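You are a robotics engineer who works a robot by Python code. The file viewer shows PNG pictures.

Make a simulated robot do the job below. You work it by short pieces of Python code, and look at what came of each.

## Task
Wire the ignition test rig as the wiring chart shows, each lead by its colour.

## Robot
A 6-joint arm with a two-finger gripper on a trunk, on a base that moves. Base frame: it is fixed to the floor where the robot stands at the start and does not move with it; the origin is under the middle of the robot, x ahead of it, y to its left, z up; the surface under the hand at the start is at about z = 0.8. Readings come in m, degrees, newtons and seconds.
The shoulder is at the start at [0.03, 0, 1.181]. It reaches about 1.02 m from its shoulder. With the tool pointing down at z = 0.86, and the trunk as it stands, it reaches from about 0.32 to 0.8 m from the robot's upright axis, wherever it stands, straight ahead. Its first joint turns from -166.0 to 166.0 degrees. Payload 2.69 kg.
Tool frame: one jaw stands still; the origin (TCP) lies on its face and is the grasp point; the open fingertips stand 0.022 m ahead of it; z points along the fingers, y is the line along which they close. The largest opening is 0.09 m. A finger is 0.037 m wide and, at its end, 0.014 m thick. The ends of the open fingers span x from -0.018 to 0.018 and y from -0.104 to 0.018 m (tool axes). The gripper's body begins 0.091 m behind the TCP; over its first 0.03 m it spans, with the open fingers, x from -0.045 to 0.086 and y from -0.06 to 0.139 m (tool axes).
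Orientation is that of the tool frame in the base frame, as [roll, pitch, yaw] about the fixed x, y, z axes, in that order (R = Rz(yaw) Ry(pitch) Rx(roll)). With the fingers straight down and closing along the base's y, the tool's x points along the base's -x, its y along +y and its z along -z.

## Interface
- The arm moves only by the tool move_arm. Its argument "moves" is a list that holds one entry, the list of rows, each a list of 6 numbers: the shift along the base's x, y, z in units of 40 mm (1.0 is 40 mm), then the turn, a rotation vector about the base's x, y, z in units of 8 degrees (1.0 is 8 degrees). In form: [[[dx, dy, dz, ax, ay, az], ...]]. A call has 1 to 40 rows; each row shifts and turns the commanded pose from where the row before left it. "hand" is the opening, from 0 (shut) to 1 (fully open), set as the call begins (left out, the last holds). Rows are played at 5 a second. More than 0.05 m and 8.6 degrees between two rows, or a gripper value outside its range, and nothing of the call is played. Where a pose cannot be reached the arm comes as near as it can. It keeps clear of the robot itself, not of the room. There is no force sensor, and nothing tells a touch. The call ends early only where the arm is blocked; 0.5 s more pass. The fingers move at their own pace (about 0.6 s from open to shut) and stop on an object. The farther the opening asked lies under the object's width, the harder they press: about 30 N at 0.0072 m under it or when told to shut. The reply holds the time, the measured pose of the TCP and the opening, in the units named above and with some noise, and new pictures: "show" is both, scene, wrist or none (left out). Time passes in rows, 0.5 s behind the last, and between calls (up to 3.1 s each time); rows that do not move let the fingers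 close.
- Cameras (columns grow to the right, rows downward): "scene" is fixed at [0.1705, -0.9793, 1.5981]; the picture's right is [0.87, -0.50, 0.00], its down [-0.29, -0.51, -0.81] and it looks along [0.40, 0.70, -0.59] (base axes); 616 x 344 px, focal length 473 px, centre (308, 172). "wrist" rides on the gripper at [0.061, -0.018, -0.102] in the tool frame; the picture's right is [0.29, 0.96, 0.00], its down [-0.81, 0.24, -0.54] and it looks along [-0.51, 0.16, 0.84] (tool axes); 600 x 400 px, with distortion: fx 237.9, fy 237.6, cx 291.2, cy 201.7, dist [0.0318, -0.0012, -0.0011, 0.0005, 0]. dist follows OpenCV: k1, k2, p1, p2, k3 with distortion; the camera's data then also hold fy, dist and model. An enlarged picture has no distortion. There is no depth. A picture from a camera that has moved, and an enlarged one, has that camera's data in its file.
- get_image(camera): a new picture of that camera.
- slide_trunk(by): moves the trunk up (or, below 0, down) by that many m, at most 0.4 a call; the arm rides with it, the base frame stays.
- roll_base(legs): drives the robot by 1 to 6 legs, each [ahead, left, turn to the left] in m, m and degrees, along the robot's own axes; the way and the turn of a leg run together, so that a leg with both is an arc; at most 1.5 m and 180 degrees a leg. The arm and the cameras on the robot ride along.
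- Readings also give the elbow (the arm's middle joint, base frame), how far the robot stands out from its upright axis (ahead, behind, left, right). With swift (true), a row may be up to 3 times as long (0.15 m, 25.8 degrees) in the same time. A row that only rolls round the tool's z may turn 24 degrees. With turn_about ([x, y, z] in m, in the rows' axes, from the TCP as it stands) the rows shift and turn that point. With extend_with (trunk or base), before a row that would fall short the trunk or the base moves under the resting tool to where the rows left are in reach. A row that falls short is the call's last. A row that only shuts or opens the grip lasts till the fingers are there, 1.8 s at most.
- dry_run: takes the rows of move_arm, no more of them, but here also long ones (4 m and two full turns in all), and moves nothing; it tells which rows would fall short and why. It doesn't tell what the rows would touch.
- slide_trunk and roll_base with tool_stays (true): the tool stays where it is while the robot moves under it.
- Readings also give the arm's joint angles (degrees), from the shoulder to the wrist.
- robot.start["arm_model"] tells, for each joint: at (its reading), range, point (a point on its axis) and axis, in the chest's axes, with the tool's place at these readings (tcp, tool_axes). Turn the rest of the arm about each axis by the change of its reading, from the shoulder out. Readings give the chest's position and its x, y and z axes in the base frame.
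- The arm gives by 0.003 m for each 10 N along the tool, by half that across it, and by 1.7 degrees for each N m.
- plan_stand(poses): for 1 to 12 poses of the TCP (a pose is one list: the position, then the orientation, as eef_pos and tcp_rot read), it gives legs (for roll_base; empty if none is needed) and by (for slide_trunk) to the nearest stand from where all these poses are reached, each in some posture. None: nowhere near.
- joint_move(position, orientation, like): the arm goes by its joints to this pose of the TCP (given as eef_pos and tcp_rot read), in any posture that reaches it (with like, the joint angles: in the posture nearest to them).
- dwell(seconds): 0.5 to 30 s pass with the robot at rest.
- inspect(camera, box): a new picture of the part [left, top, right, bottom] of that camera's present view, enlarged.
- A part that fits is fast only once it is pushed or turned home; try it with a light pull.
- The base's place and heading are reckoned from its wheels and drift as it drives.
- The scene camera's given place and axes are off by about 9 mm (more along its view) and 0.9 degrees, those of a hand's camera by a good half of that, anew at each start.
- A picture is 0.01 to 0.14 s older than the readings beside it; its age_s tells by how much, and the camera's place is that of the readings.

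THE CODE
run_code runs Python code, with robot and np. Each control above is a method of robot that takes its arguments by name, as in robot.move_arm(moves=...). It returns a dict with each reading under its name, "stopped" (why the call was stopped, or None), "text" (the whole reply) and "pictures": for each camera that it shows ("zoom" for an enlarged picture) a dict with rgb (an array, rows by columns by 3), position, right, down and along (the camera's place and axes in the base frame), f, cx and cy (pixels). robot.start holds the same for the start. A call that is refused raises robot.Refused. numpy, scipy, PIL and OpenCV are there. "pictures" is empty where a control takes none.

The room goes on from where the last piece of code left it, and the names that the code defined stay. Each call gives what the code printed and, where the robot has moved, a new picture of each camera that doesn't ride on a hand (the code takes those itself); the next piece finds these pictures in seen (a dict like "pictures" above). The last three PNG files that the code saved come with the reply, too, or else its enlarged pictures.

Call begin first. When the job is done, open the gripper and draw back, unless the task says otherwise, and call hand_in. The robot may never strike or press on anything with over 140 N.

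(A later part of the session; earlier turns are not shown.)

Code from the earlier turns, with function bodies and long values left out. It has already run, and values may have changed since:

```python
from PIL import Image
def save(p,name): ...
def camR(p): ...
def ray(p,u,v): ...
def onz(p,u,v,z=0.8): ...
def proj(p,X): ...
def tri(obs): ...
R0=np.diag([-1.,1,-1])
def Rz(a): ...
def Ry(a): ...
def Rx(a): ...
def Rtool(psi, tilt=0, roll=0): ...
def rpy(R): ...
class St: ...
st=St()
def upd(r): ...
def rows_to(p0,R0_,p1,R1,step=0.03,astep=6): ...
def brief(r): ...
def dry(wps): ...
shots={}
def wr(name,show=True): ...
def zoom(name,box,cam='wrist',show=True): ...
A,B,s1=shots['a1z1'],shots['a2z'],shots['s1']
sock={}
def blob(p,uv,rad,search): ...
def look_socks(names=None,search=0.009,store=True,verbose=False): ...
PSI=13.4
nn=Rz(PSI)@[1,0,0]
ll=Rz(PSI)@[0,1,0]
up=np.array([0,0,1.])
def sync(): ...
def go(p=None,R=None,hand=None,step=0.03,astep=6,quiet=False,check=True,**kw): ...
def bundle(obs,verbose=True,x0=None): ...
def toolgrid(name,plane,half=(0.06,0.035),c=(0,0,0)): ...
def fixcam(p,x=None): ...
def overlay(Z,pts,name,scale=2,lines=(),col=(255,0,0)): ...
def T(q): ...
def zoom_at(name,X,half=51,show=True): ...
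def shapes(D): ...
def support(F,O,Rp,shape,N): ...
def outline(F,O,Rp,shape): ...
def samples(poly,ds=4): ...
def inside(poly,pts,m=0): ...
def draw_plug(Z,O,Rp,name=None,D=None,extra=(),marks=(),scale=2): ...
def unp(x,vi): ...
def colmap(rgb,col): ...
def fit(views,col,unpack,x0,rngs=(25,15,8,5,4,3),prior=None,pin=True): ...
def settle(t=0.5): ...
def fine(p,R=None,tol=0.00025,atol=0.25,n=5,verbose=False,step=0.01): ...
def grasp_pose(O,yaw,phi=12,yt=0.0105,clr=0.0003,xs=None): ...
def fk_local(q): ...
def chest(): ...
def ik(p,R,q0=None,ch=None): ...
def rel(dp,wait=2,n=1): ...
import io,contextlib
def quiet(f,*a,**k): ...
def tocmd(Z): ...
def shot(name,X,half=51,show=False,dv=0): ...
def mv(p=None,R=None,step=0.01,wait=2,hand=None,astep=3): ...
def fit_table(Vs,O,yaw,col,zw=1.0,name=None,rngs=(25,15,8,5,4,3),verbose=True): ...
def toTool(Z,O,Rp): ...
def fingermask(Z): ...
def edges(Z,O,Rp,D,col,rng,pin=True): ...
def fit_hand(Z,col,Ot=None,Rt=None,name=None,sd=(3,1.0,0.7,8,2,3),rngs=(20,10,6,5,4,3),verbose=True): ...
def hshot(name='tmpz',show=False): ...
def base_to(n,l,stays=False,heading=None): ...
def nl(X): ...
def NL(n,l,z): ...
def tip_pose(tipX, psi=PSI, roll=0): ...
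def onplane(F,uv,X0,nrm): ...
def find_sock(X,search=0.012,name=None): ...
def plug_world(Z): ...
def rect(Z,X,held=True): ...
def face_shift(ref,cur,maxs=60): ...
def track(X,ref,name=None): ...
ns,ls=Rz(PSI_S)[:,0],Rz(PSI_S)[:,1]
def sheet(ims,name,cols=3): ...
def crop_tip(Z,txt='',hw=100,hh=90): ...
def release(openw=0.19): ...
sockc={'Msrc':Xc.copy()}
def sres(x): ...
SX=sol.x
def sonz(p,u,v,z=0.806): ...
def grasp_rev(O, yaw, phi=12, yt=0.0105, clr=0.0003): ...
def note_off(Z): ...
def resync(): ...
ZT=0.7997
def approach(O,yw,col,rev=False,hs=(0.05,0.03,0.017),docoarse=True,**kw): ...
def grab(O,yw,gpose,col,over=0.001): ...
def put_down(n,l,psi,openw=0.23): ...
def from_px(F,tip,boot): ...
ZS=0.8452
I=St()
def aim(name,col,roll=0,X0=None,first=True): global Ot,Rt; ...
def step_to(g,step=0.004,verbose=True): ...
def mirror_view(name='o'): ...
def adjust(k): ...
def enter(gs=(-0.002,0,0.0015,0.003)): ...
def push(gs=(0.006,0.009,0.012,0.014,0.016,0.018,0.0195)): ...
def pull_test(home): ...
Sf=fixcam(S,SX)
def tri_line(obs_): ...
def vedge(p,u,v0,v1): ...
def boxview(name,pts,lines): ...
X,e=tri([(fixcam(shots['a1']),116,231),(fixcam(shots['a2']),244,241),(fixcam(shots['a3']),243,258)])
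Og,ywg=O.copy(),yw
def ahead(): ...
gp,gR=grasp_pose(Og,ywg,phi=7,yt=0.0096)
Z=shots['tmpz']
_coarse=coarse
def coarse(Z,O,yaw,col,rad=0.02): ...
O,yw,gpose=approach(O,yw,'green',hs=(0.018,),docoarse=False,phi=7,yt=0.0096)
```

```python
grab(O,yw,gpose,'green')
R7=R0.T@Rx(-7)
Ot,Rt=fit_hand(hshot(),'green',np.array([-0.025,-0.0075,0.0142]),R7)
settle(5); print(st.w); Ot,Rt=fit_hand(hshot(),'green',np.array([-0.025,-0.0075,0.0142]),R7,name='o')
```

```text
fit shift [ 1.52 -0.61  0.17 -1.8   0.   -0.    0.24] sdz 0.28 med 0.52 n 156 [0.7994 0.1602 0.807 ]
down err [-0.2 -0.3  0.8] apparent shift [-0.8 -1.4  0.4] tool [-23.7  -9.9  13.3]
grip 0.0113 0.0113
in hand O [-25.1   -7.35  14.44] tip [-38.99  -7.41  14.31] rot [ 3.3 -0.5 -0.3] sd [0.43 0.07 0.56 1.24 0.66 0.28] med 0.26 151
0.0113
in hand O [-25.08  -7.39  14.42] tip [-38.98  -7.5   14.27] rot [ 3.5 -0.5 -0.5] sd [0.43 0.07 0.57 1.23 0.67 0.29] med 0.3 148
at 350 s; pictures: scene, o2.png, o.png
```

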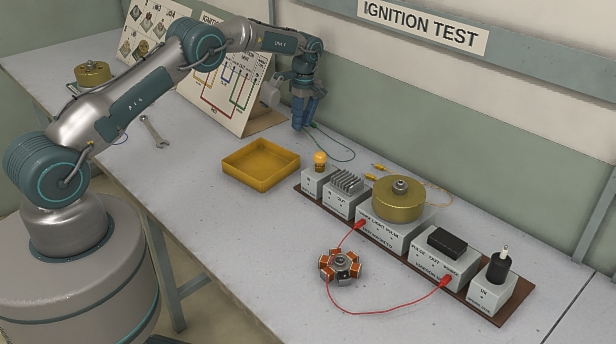

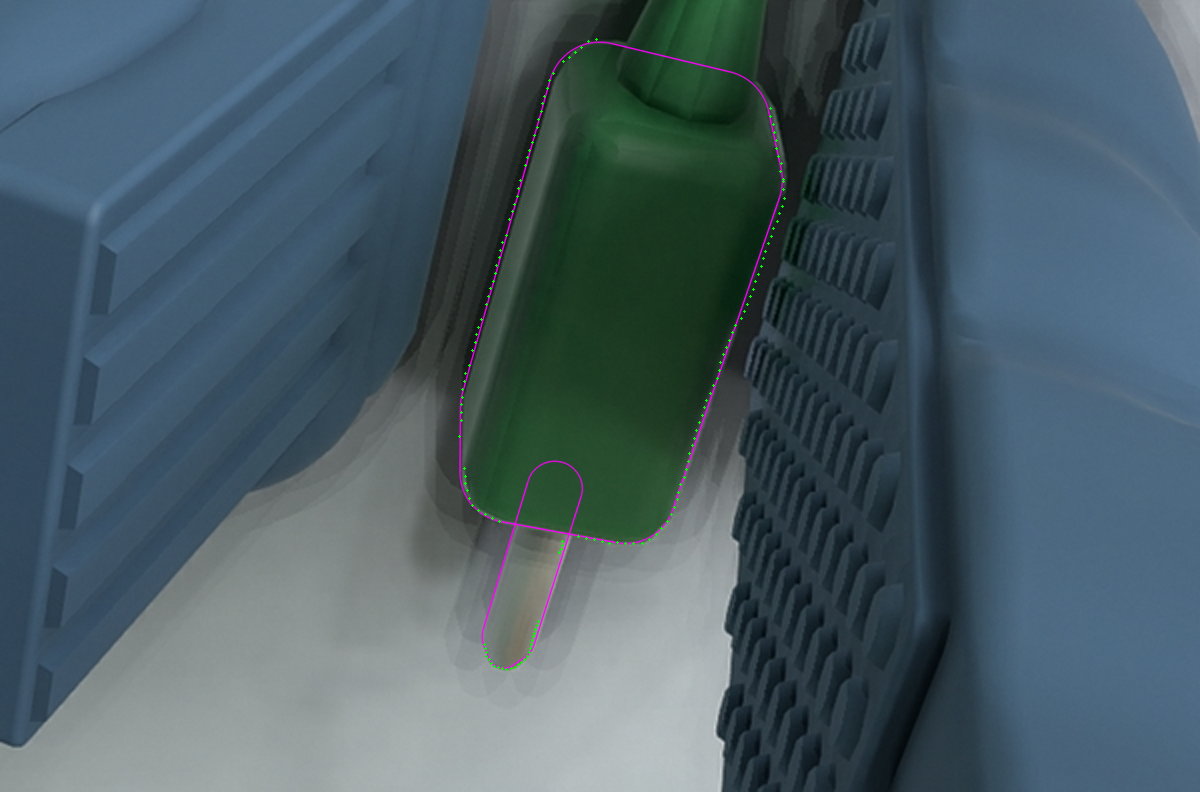

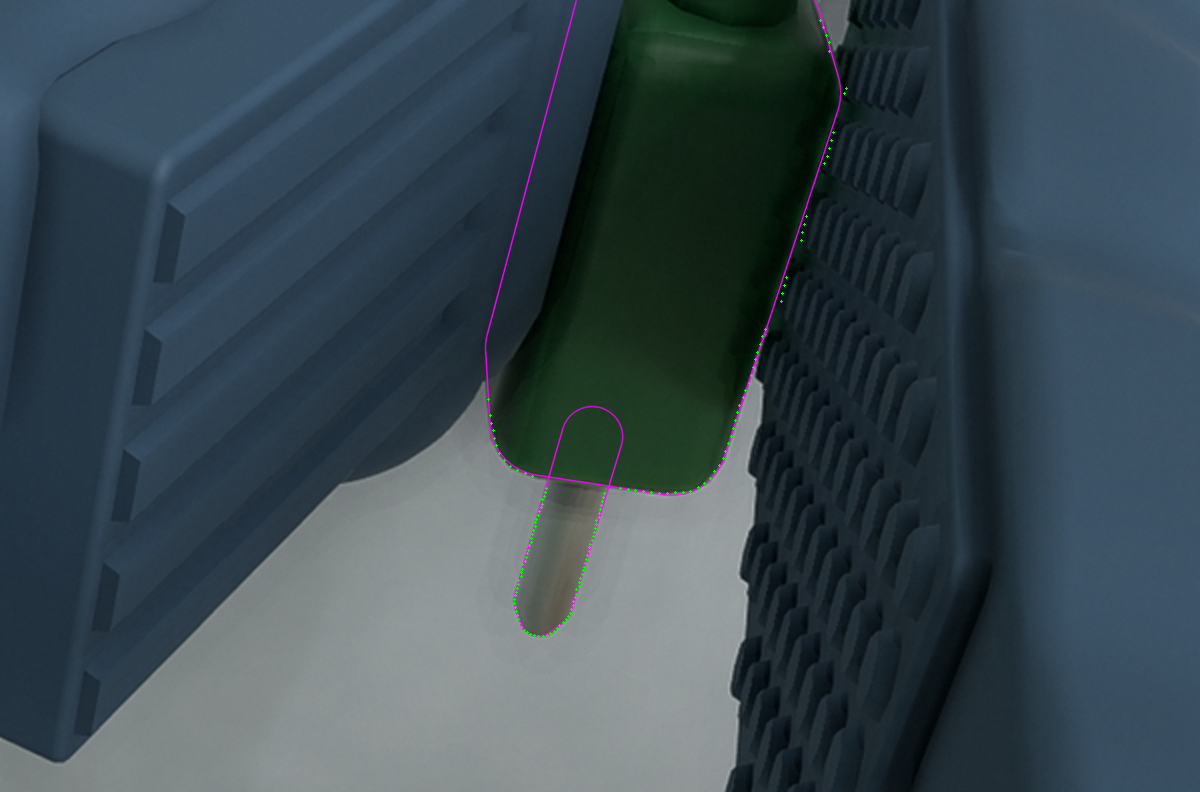

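```python
go(NL(0.775,-0.06,0.89),Rtool(98,0,0),step=0.015,quiet=True); print(ahead())
go(NL(0.765,-0.06,1.02),step=0.02,quiet=True); print(ahead(),st.r['joint angles'])
r=upd(robot.slide_trunk(by=0.15)); sync(); print(nl(st.p),st.w,ahead()); 
zoom('s3',[230,0,430,190],cam='scene')
r=upd(robot.slide_trunk(by=0.08)); sync(); print(nl(st.p),st.w)
r=upd(robot.slide_trunk(by=0.08)); settle(2); sync(); print(nl(st.p),st.w); zoom('s4',[230,0,430,190],cam='scene'); wr('w')
```

```text
0.837
0.826 [-2.6, 41.8, 0.0, 62.8, 0.2, 75.4, -82.1]
[ 0.7647 -0.0597  1.1694] 0.0113 0.827
[ 0.7647 -0.0608  1.2494] 0.0113
[ 0.7647 -0.0599  1.3301] 0.0113
at 362 s; pictures: scene, s3.png, s4.png, w.png
```

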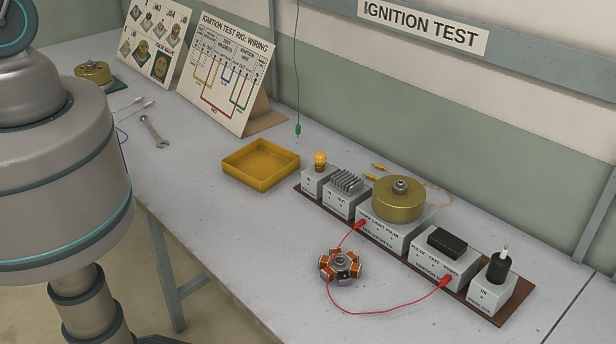

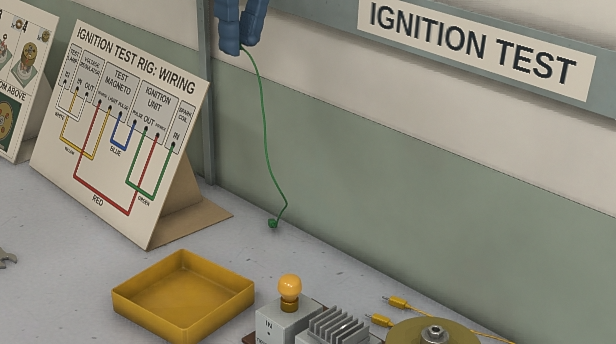

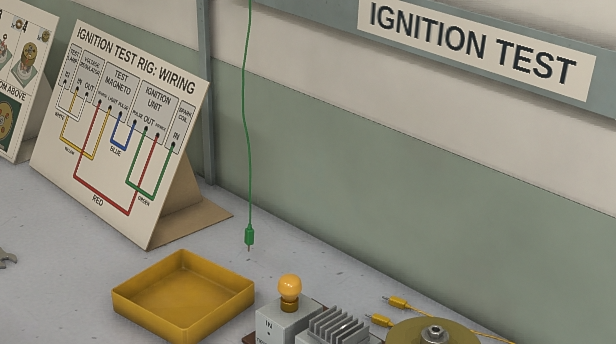

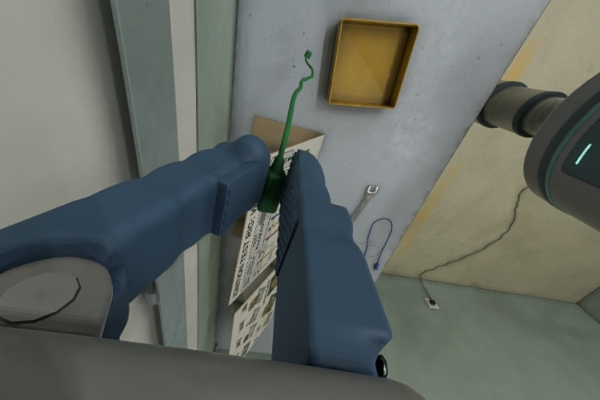

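```python
X,e=tri([(fixcam(shots['s4'],SX),249,250),(fixcam(tocmd(shots['w'])),308,53)]); print(nl(X),e,nl(X-st.cp))
hang=st.cp[2]-X[2]
go(NL(0.74,-0.06,1.37),step=0.01,quiet=True)
go(NL(0.52,-0.10,1.37),step=0.012,quiet=True)
go(NL(0.52,-0.12,1.37),Rtool(PSI,0,0),step=0.012,astep=4,quiet=True); settle(2); print(st.w,st.r['joint angles'])
```

```text
[ 0.7333 -0.1209  0.8457] [array([-0.3771,  0.0089]), array([-0.1508, -0.3393])] [-0.0315 -0.061  -0.4844]
0.0113 [3.9, 5.8, 0.0, 112.4, -0.3, 61.8, -4.0]
at 378 s; pictures: scene
```

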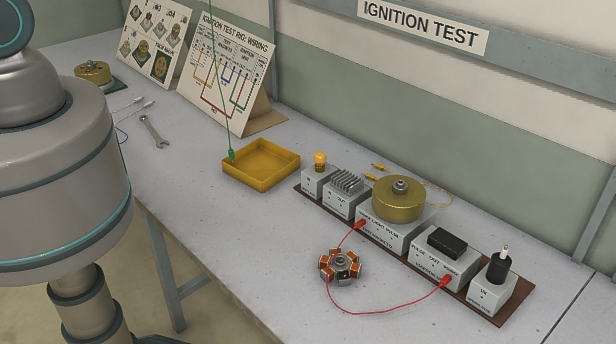

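```python
go(NL(0.57,-0.12,1.37),step=0.01,quiet=True)
base_to(-0.03,-0.50); settle(2); print(nl(st.p),st.w)
r=upd(robot.slide_trunk(by=-0.10,tool_stays=True)); sync()
go(NL(0.52,-0.86,1.36),Rtool(PSI,0,0),step=0.012,quiet=True); 
go(NL(0.52,-0.86,1.31),step=0.012,quiet=True); settle(4); print(st.w,st.r['joint angles'],st.r['chest position'])
wr('w')
```

```text
None [0.0942, -0.4863, 13.3] [ 0.593  -0.3973  1.3706] [-179.8, -0.1, -166.4] [3.4, 12.2, 0.0, 103.9, -0.3, 63.8, -3.6]
[ 0.4848 -0.5239  1.3706] 0.0113
0.0113 [35.4, 33.0, 0.0, 66.5, -0.1, 80.4, -35.2] [0.093, -0.4881, 1.2534]
at 400 s; pictures: scene, w.png
```

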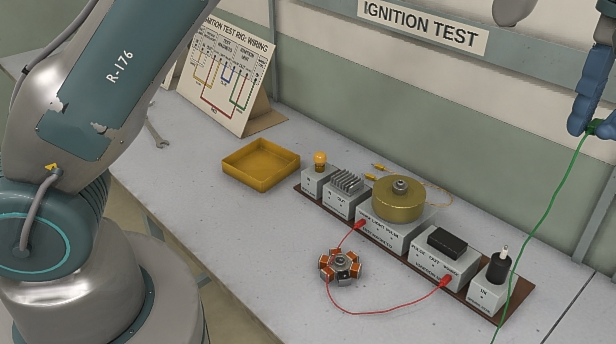

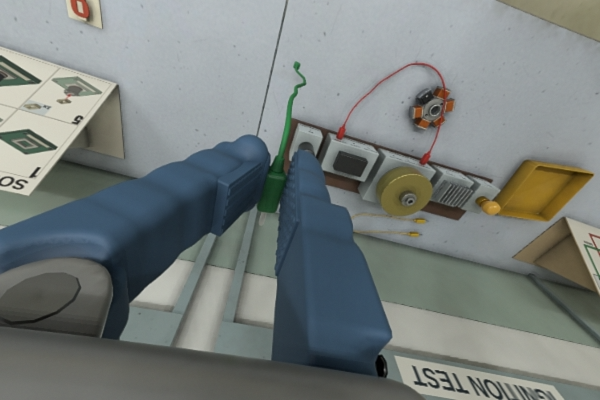

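```python
print(nl(onz(fixcam(tocmd(shots['w'])),296,64,0.835)))
def path(wps,step=0.012):
    for w_ in wps: go(NL(*w_),step=step,quiet=True)
path([(0.52,-0.86,1.285),(0.48,-0.83,1.24),(0.45,-0.80,1.17),(0.44,-0.76,1.10)])
wr('w1')
path([(0.46,-0.70,1.02),(0.50,-0.68,0.94)])
r=upd(robot.slide_trunk(by=-0.25,tool_stays=True)); sync(); print(st.w,st.r['joint angles'])
wr('w')
```

```text
[ 0.4802 -0.8533  0.835 ]
0.0113 [20.6, 23.2, 0.0, 101.2, -0.1, 55.5, -20.3]
at 416 s; pictures: scene, w1.png, w.png
```

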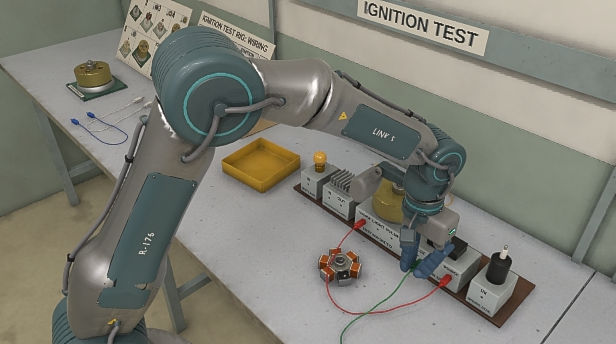

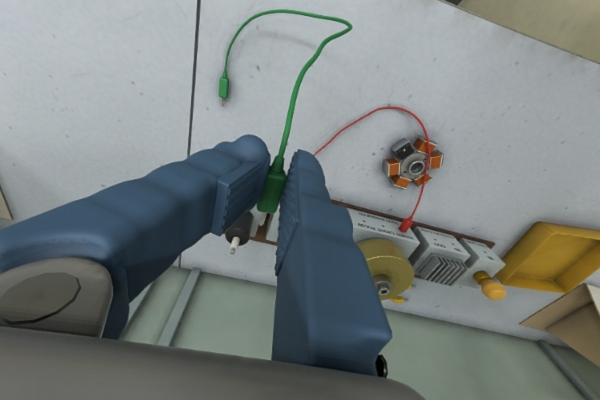

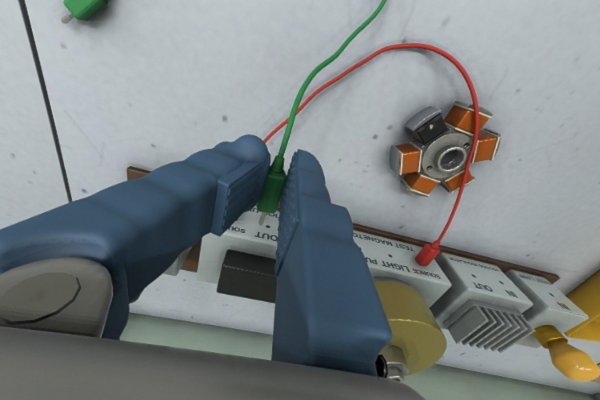

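```python
Ot,Rt=fit_hand(hshot(),'green',np.array([-0.025,-0.0074,0.0144]),R0.T@Rx(-8),name='o2')
W=fixcam(tocmd(shots['w'])); Z,uv=find_sock(sock['Iout'],0.02); X0=onz(fixcam(Z),*uv,ZS); print(nl(X0),nl(X0-sock['Iout']))
ODO=X0-sock['Iout']; ODO[2]=0
aim('Iout','green',roll=-15)
```

```text
in hand O [-24.91  -7.49  14.22] tip [-38.81  -7.61  14.08] rot [ 3.7 -0.5 -0.6] sd [0.42 0.07 0.57 0.99 0.66 0.25] med 0.14 162
[ 0.6037 -0.675   0.8452] [ 0.0008  0.0027 -0.0003]
Iout [ 0.6032 -0.6749  0.8451] [ 0.7 -1.2  0.1]
Iout [ 0.6031 -0.6752  0.8463] [ 0.5 -0.1 -1.1]
Iout [ 0.6029 -0.6748  0.8462] [ 0.7 -0.  -1. ]
g -8.0 off [ 0.2 -0.6 -0.2] lat err -0.1 depth -7.8 q 0.99 0.0113
g -5.0 off [ 0.3 -0.1 -1.4] lat err -0.5 depth -5.3 q 0.99 0.0113
g -4.5 off [ 0.1  0.5 -0.7] lat err 0.1 depth -3.7 q 0.98 0.0113
at 424 s; pictures: scene, o2.png, o1.png, o.png
```

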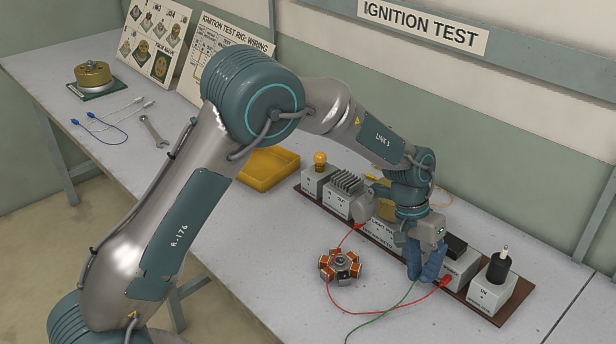

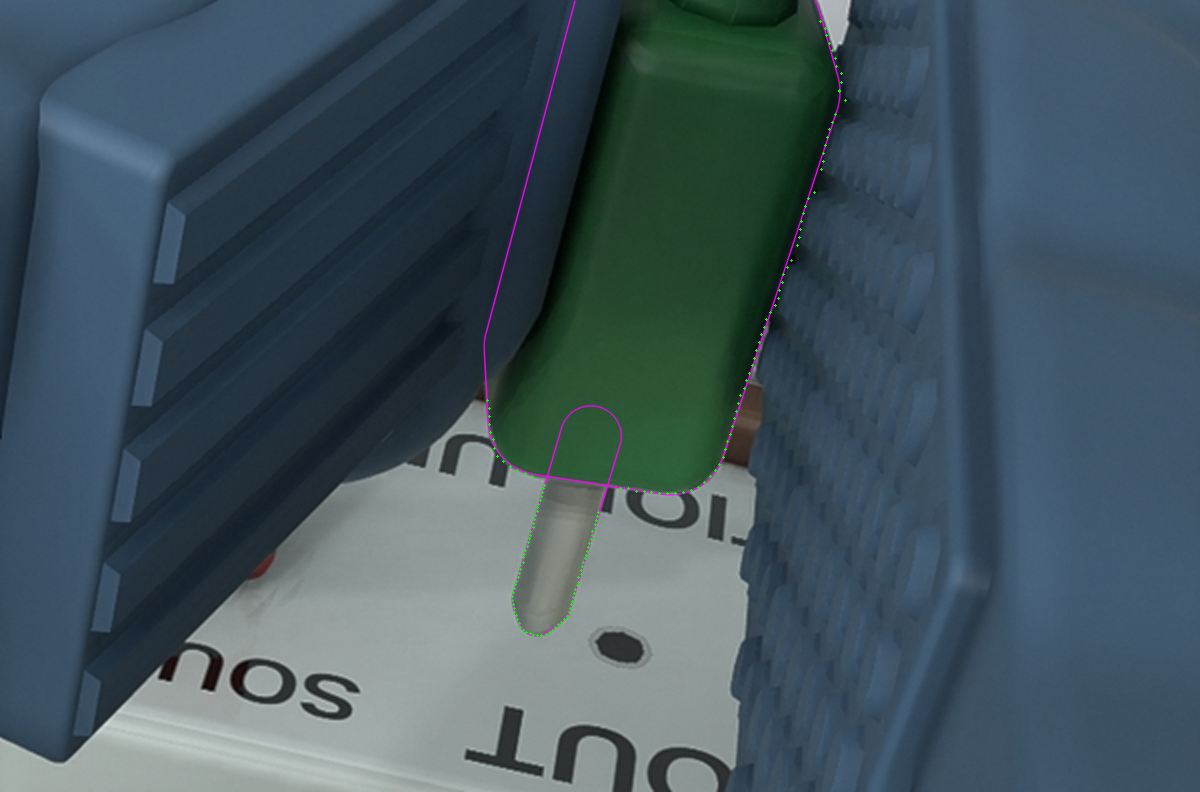

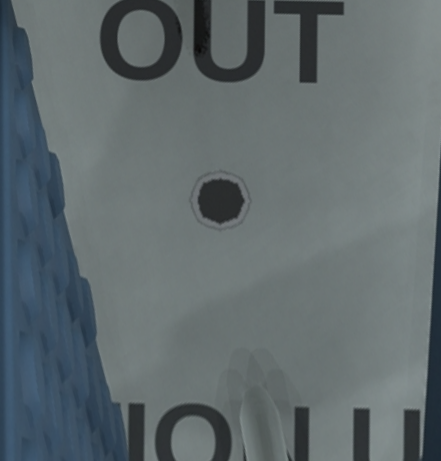

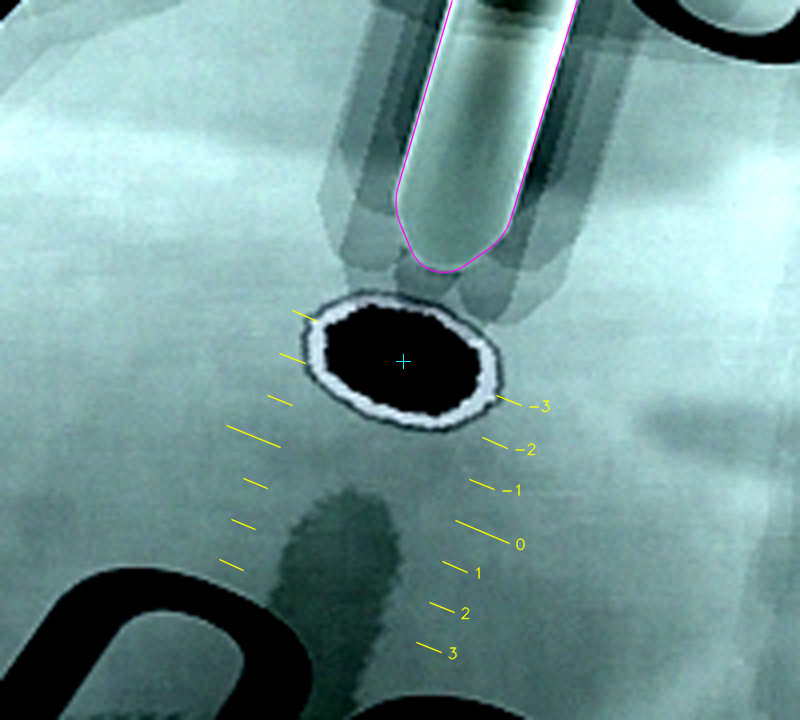

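```python
I.d=I.d-0.0006*up
enter()
uv=proj(Sf,I.X); zoom('s3',[uv[0]-60,uv[1]-32,uv[0]+44,uv[1]+26],cam='scene')
```

```text
g -2.0 off [ 0.5 -0.3 -0.5] lat err 0.5 depth -2.2 q 0.98 0.0113
g 0.0 off [-0.5 -1.3 -1.6] lat err 0.2 depth -0.5 q 0.96 0.0113
g 1.5 off [ 0.3 -0.7 -0.6] lat err -0.1 depth 0.9 q 0.96 0.0113
g 3.0 off [ 0.8 -1.7 -1. ] lat err 0.5 depth 2.6 q 0.97 0.0113
at 427 s; pictures: scene, o.png, s3.png
```

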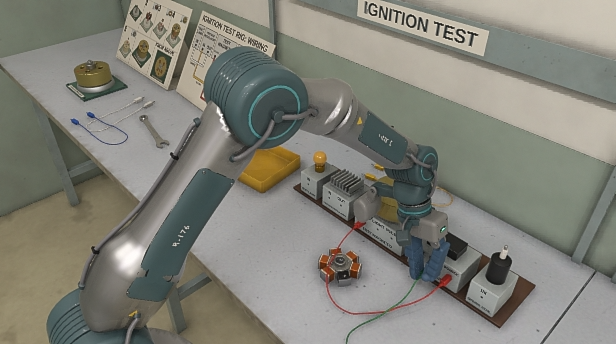

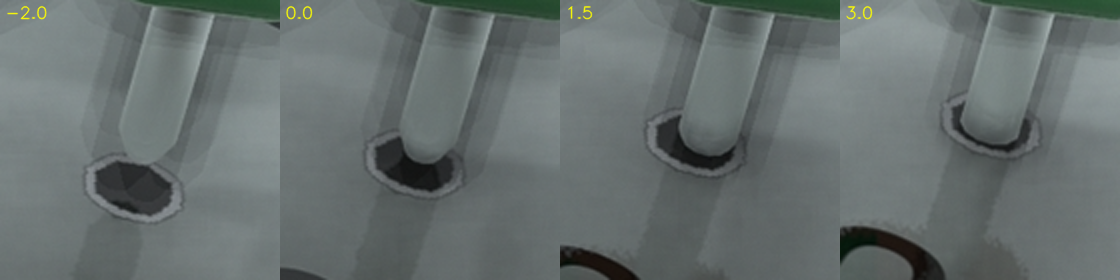

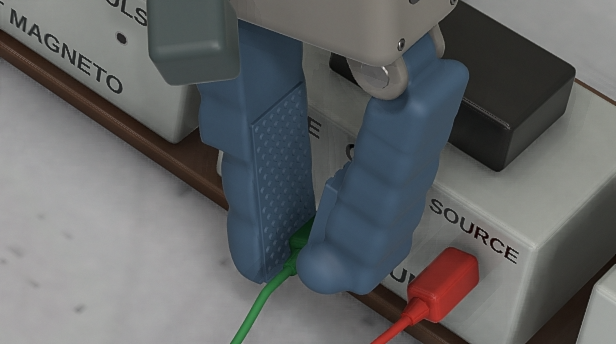

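```python
push((0.006,0.009,0.012,0.014,0.016,0.018,0.019))
fit_hand(hshot(),'green',Ot,Rt,name='o2')
```

```text
g 6.0 off [-0.3 -1.2 -0.2] lat err 0.5 depth 5.0 q 0.96 0.0113
g 9.0 off [-0.4 -1.3 -0.6] lat err 0.7 depth 7.9 q 0.95 0.0113
g 12.0 off [-2.2 -1.1  0.3] lat err 1.2 depth 9.7 q 0.91 0.0113
g 14.0 off [-3.1 -0.9 -0.4] lat err 1.7 depth 10.5 q 0.83 0.0113
g 16.0 off [-4.  -0.4 -0.8] lat err 1.9 depth 12.5 q 0.84 0.0113
g 18.0 off [-3.5 -1.2 -1. ] lat err 2.4 depth 13.7 q 0.57 0.0113
g 19.0 off [-4.6 -1.7 -0.6] lat err -5.4 depth 23.7 q 0.66 0.0113
in hand O [-24.84  -7.7   14.37] tip [-38.74  -7.93  14.19] rot [ 4.  -0.6 -1. ] sd [0.48 0.09 0.63 1.74 1.38 0.35] med 0.49 89
at 433 s; pictures: scene, o.png, o2.png
```

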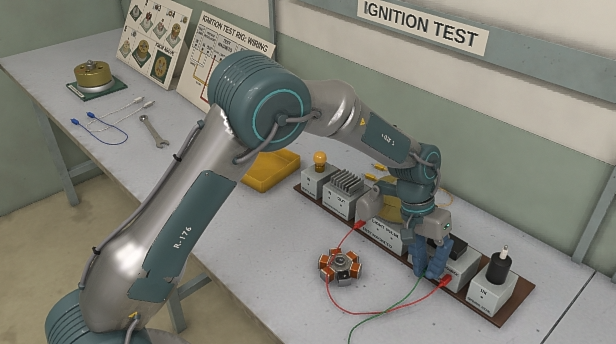

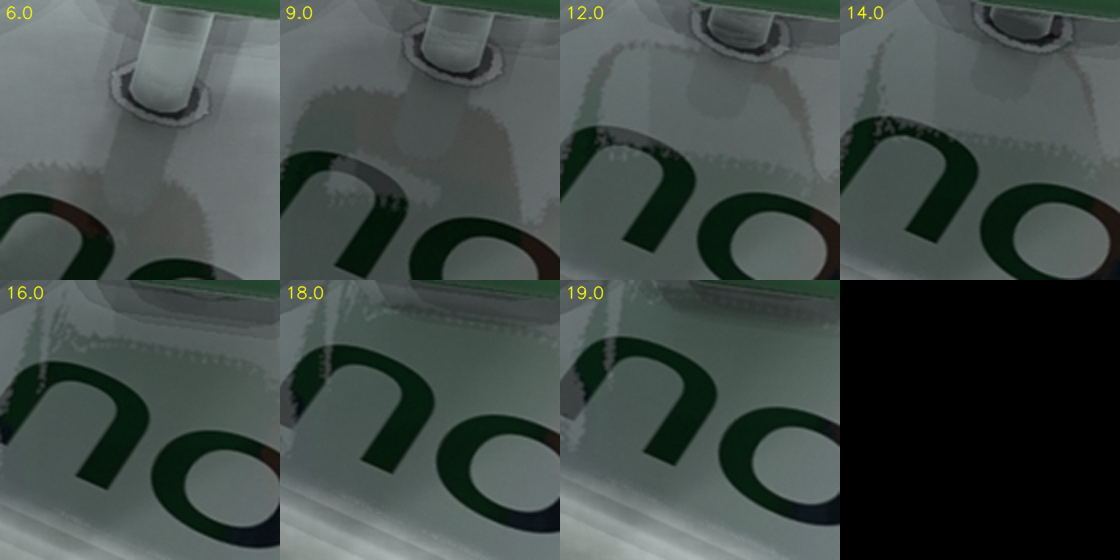

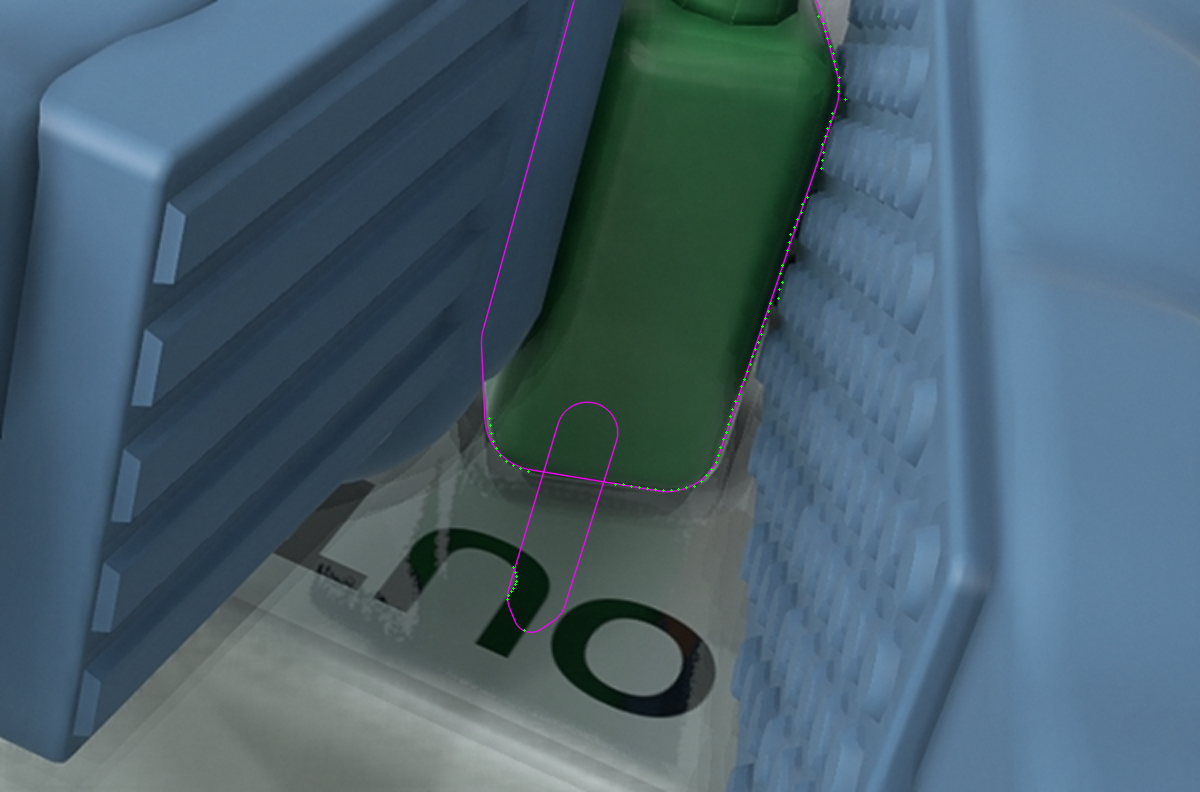

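```python
def pull_test(home,top=None):
    ims=[]
    for g in([top] if top else [])+[home,home-0.002,home+0.0035,home+0.0005]:
        Z=step_to(g,step=0.002); ims.append(crop_tip(Z,'%.1f'%(g*1e3),60,70))
    sheet(ims,'o',5)
def release(openw=0.18):
    ty,tz=st.cR[:,1],st.cR[:,2]
    mv(hand=openw,wait=7); mv(st.cp+0.001*ty-0.001*ns,wait=1); mv(st.cp-0.022*tz-0.003*ns,step=0.006,wait=0); mv(st.cp+0.035*up-0.03*ns,step=0.015,wait=2)
pull_test(0.0145,0.020)
sockc['Iout']=I.X+I.d
release(); go(NL(0.47,-0.82,0.93),Rtool(PSI,0,0),hand=0.23,quiet=True); settle(); tocmd(wr('w'))
uv=proj(Sf,I.X); zoom('s3',[uv[0]-60,uv[1]-32,uv[0]+44,uv[1]+26],cam='scene')
```

```text
g 20.0 off [-5.8 -2.1 -0.3] lat err -2.4 depth 25.4 q 0.80 0.0113
g 14.5 off [ 0.1 -1.3 -0.6] lat err 1.0 depth 13.6 q 0.80 0.0113
g 12.5 off [ 2.  -1.5 -0.8] lat err 0.5 depth 13.2 q 0.77 0.0113
g 18.0 off [-3.9 -1.7 -0.9] lat err -5.8 depth 23.6 q 0.69 0.0113
g 15.0 off [-0.9 -1.7 -0.9] lat err 1.1 depth 13.7 q 0.73 0.0113
at 444 s; pictures: scene, o.png, w.png, s3.png
```

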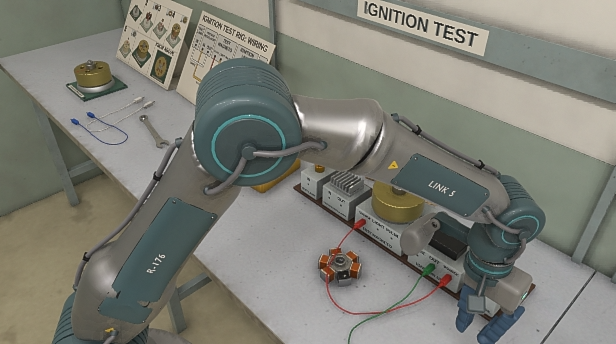

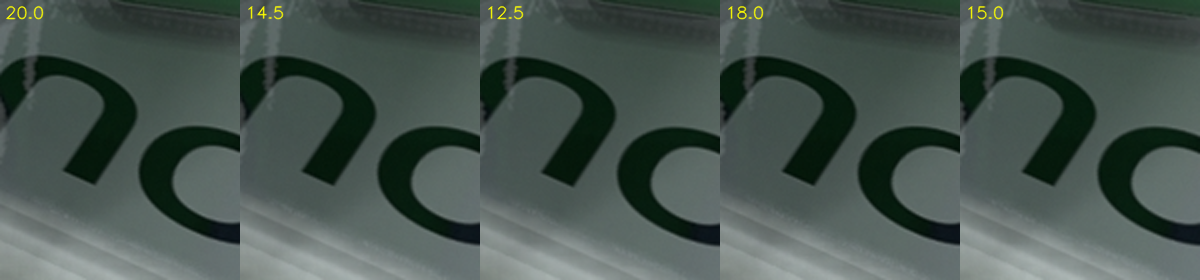

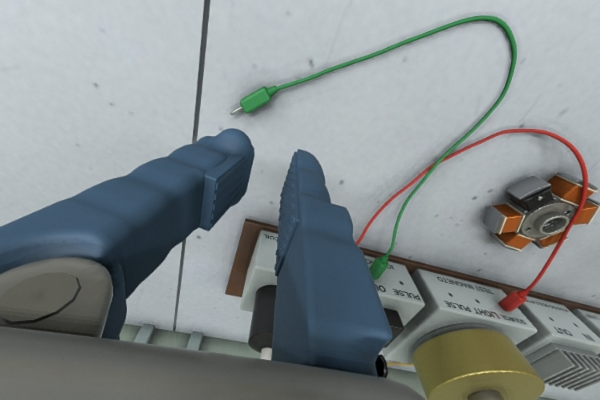

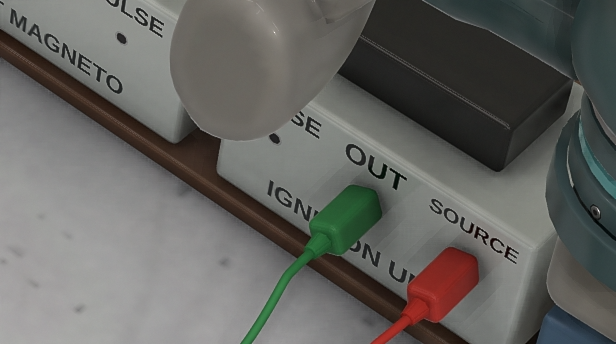

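```python
O,yw=from_px(fixcam(shots['w']),(232,113),(278,88)); print(nl(O),yw)
gp,gR=grasp_pose(O,yw); print(ik(gp,gR)); go(gp+[0,0,0.09],gR,quiet=True)
O,yw,gpose=approach(O,yw,'green')
```

```text
len 48.7
[ 0.4647 -0.8637  0.806 ] -33.6083319982905
(array([ 43.,  37.,   0., 100.,  17.,  44.,  -8.]), np.float64(0.0))
coarse 0.55 4 [-2.3  1.6  0. ]
Traceback (most recent call last):
  File "code68", line 4, in <module>
    O,yw,gpose=approach(O,yw,'green')
               ~~~~~~~~^^^^^^^^^^^^^^
  File "code44", line 24, in approach
    if docoarse: O,yw=coarse(Z,O,yw,col)
                      ~~~~~~^^^^^^^^^^^^
  File "code58", line 8, in coarse
    if float(buf.getvalue().split()[1])<0.6: draw_plug(Z,r[0],Rz(r[1]),'o',scale=1); raise RuntimeError('poor coarse fit')
                                                                                     ^^^^^^^^^^^^^^^^^^^^^^^^^^^^^^^^^^^^^
RuntimeError: poor coarse fit
at 447 s; pictures: scene, o.png
```

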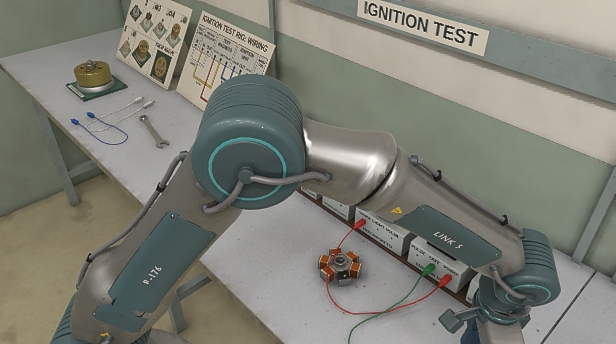

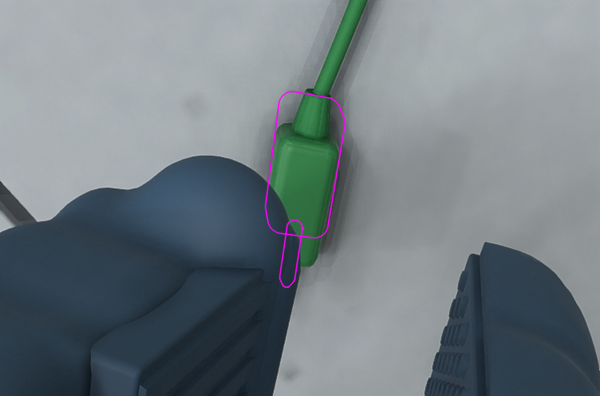

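```python
def hover(gp,gR,h):
    tz=gR[:,2]; s=max(h-0.017,0); return gp+np.array([0,0,min(h,0.017)])-tz/abs(tz[2])*s
def approach(O,yw,col,rev=False,hs=(0.05,0.03,0.017),docoarse=True,**kw):
    gpose=(lambda O,yw: grasp_rev(O,yw,**kw)) if rev else (lambda O,yw: grasp_pose(O,yw,**kw))
    resync(); O=O.copy(); O[2]=ZT+0.0063
    Z=shot('tmpz',O+Rz(yw)@[-0.010,0,0],70); off=note_off(Z)
    if docoarse: O,yw=coarse(Z,O,yw,col)
    O,yw=fit_table(Z,O,yw,col,3,'o')
    for h in hs:
        gp,gR=gpose(O,yw); mv(hover(gp,gR,h),gR,step=0.015,wait=3)
        Z=shot('tmpz',O+Rz(yw)@[-0.007,0,0],57); off=note_off(Z)
        F=fixcam(Z); O=onz(F,*proj(F,O),ZT+0.0063-off[2])
        O,yw=fit_table(Z,O,yw,col,3,'o')
    print('off',(off*1e3).round(1)); return O,yw,gpose
mv(hover(gp,gR,0.07),gR)
O,yw,gpose=approach(O,yw,'green')
```

```text
coarse 0.94 0 [ 3.1 -2.9  0. ]
fit shift [0.06 0.25 0.1  1.54 0.   0.   0.14] sdz 0.33 med 0.24 n 93 [ 0.6554 -0.7351  0.8062]
fit shift [-0.61  0.08  0.16 -0.23 -0.    0.    0.23] sdz 0.31 med 0.16 n 123 [ 0.6545 -0.735   0.8071]
fit shift [-0.43  0.21  0.13 -0.05 -0.    0.    0.18] sdz 0.31 med 0.34 n 121 [ 0.6543 -0.7348  0.8069]
fit shift [-0.02 -0.36  0.    0.66 -0.   -0.    0.01] sdz 0.31 med 0.65 n 125 [ 0.6542 -0.7352  0.8071]
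off [ 0.6 -0.7 -1. ]
at 452 s; pictures: scene, o.png
```

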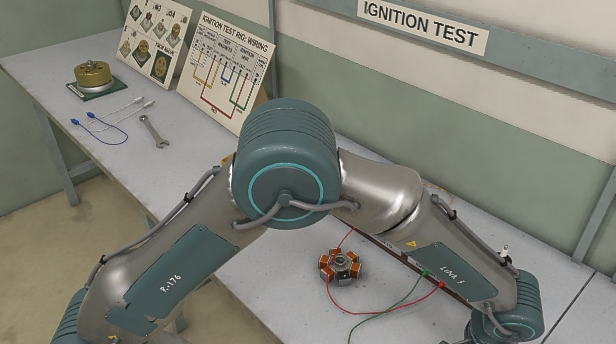

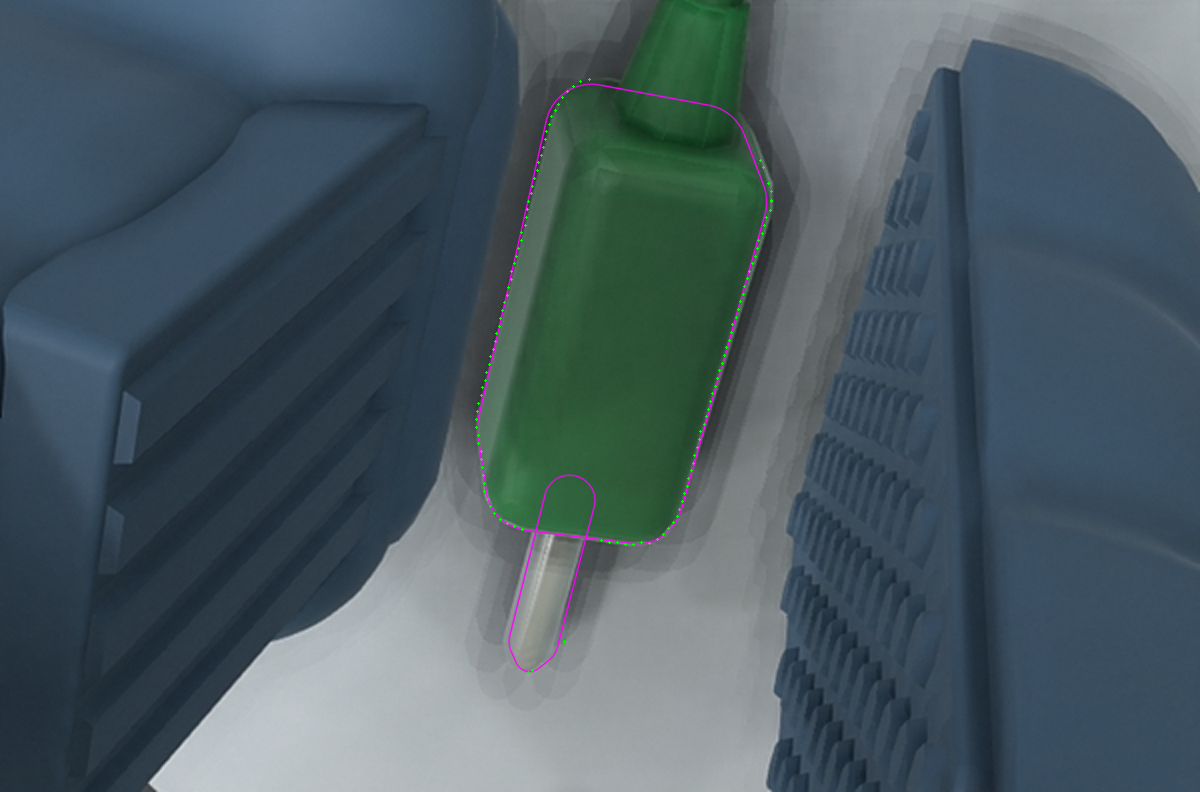

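```python
Fs1=fixcam(s1,SX)
for uv in((501,201),(494,223),(489,232)): print(nl(onplane(Fs1,uv,sock['Cin'],ll)))
grab(O,yw,gpose,'green'); assert 0.010<st.w<0.0135
Ot,Rt=fit_hand(hshot(),'green',name='o2')
go(st.cp+[0,0,0.05],quiet=True,step=0.02)
aim('Cin','green')
```

```text
[ 0.6394 -0.7903  0.9612]
[ 0.6418 -0.7903  0.9291]
[ 0.6361 -0.7903  0.9205]
fit shift [-0.06  0.3  -0.02  0.29 -0.    0.   -0.03] sdz 0.29 med 0.71 n 134 [ 0.6542 -0.7349  0.807 ]
down err [ 0.7 -2.  -0.5] apparent shift [-0.2  0.2 -0.1] tool [-24.2  -8.8  13. ]
grip 0.0115 0.0115
in hand O [-24.8   -7.94  13.35] tip [-38.7   -8.07  13.08] rot [ 1.8 -1.  -0.8] sd [0.42 0.07 0.57 1.14 0.68 0.31] med 0.49 142
Cin [ 0.603  -0.7892  0.8446] [-2.   0.7  0.6]
Cin [ 0.6025 -0.7897  0.8448] [-1.3  0.8  0.4]
Cin [ 0.6022 -0.7901  0.8453] [-1.3  1.2 -0.1]
g -8.0 off [-0.7  1.1 -1.2] lat err 0.4 depth -8.7 q 1.00 0.0115
g -5.0 off [-0.9  1.5 -0.8] lat err -0.5 depth -5.7 q 0.97 0.0115
g -4.5 off [-1.2  1.7 -0.8] lat err -0.1 depth -4.8 q 0.98 0.0115
at 468 s; pictures: scene, o2.png, o1.png, o.png
```

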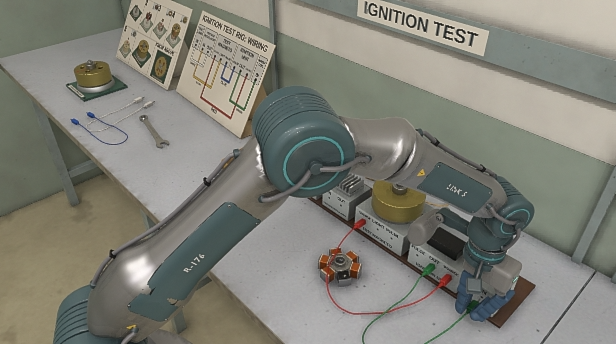

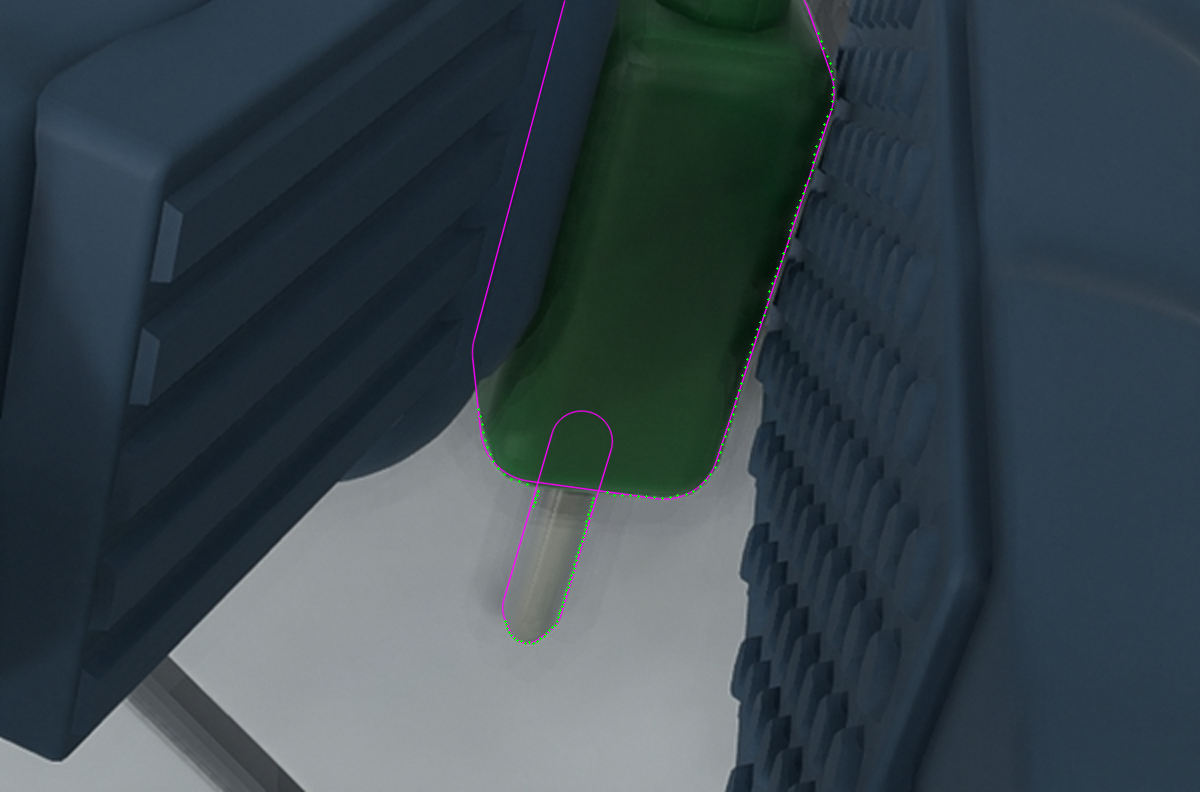

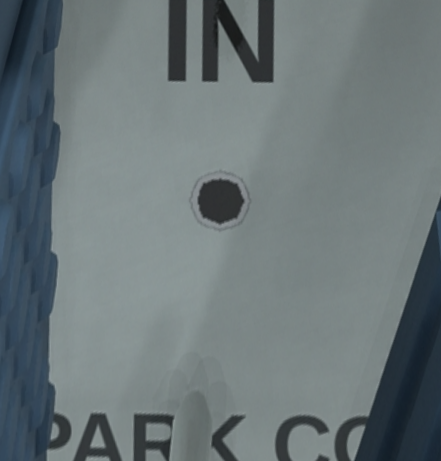

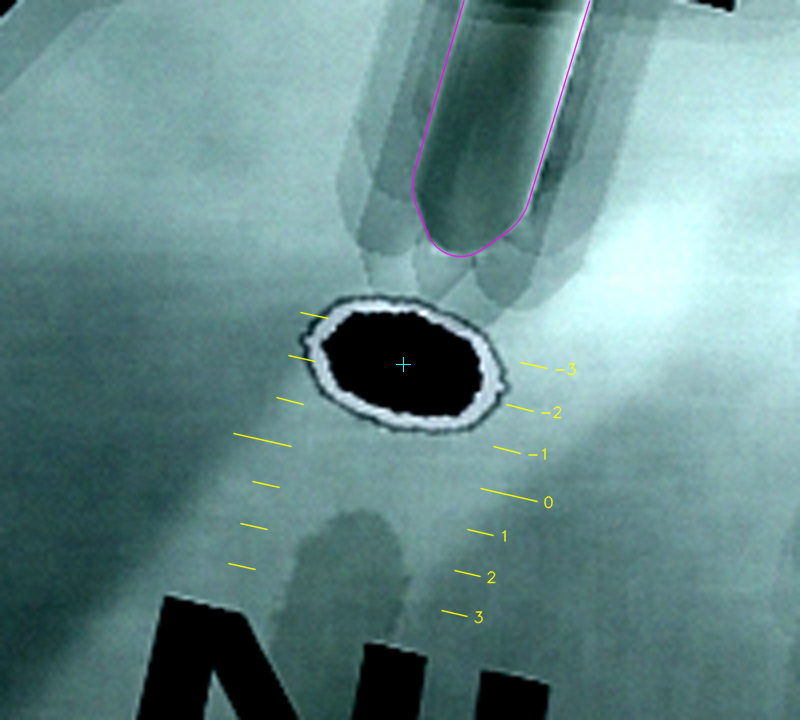

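```python
adjust(0.5); I.d=I.d-0.0002*up-0.0002*ls
enter(); Image.open('o.png').save('o1.png')
assert I.depth>0.0018
push((0.006,0.009,0.012,0.014,0.016,0.018,0.019))
```

```text
g -2.0 off [-0.6 -0.  -1.1] lat err 1.0 depth -2.4 q 0.98 0.0115
g 0.0 off [-0.8  0.3 -0. ] lat err 0.3 depth 0.3 q 0.96 0.0115
g 1.5 off [ 0.4  0.5 -1.3] lat err 0.5 depth 1.5 q 0.91 0.0115
g 3.0 off [-0.8  0.4 -0. ] lat err 0.4 depth 3.0 q 0.85 0.0115
g 6.0 off [-2.   0.2 -1. ] lat err 0.2 depth 5.0 q 0.77 0.0115
g 9.0 off [-2.6  0.6  0.7] lat err 0.2 depth 7.9 q 0.87 0.0115
g 12.0 off [-3.7  0.2  0.5] lat err -0.0 depth 9.4 q 0.50 0.0115
g 14.0 off [-5.   0.8  0.8] lat err -0.2 depth 10.7 q 0.44 0.0115
g 16.0 off [-3.1  0.8  0. ] lat err -7.8 depth 11.7 q 0.35 0.0115
g 18.0 off [-4.4  0.2 -0. ] lat err -8.2 depth 13.1 q 0.64 0.0115
g 19.0 off [-5.7  0.2 -0.7] lat err -6.3 depth 24.6 q 0.54 0.0115
at 476 s; pictures: scene, o1.png, o.png
```

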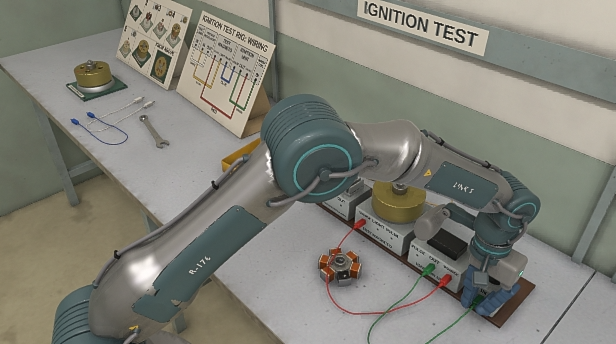

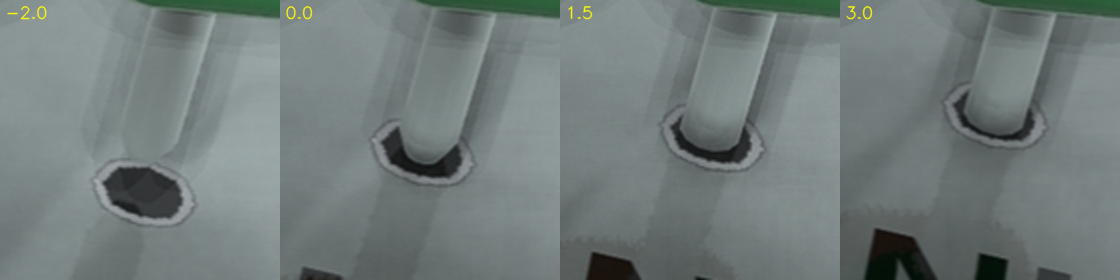

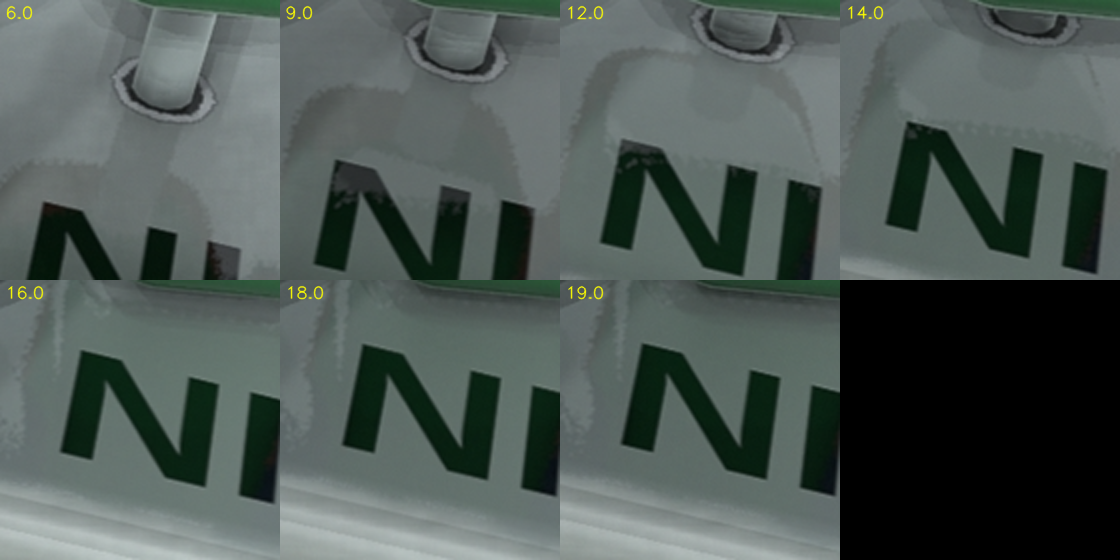

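```python
pull_test(0.0145)
sockc['Cin']=I.X+I.d
release(); go(NL(0.50,-0.70,1.05),Rtool(PSI,0,0),hand=1.0,quiet=True)
uv=proj(Sf,I.X); zoom('s3',[uv[0]-90,uv[1]-50,uv[0]+50,uv[1]+30],cam='scene')
go(NL(0.52,-0.45,1.08),Rtool(PSI,0,0),quiet=True)
base_to(0.055,-0.38)
go(NL(0.70,-0.36,1.05),Rtool(100,0,0),quiet=True); resync(); tocmd(wr('w')); print(st.r['joint angles'],st.r['chest position'])
```

```text
g 14.5 off [-1.4  1.4 -0.5] lat err -7.3 depth 11.3 q 0.30 0.0115
g 12.5 off [ 0.3  0.7 -0.5] lat err -6.8 depth 11.2 q 0.27 0.0115
g 18.0 off [-4.8  1.  -0.2] lat err -8.2 depth 13.1 q 0.68 0.0115
g 15.0 off [-2.1  0.5  0.1] lat err -7.4 depth 11.3 q 0.33 0.0115
None [0.1385, -0.3577, 13.2] [ 0.6563 -0.1879  1.0807] [179.9, 0.4, -166.1] [-5.1, 14.7, 0.0, 91.2, 0.1, 73.6, 4.5]
[-2.0, 30.9, 0.0, 71.1, 0.1, 78.1, -84.6] [0.1401, -0.3585, 1.0003]
at 496 s; pictures: scene, o.png, s3.png, w.png
```

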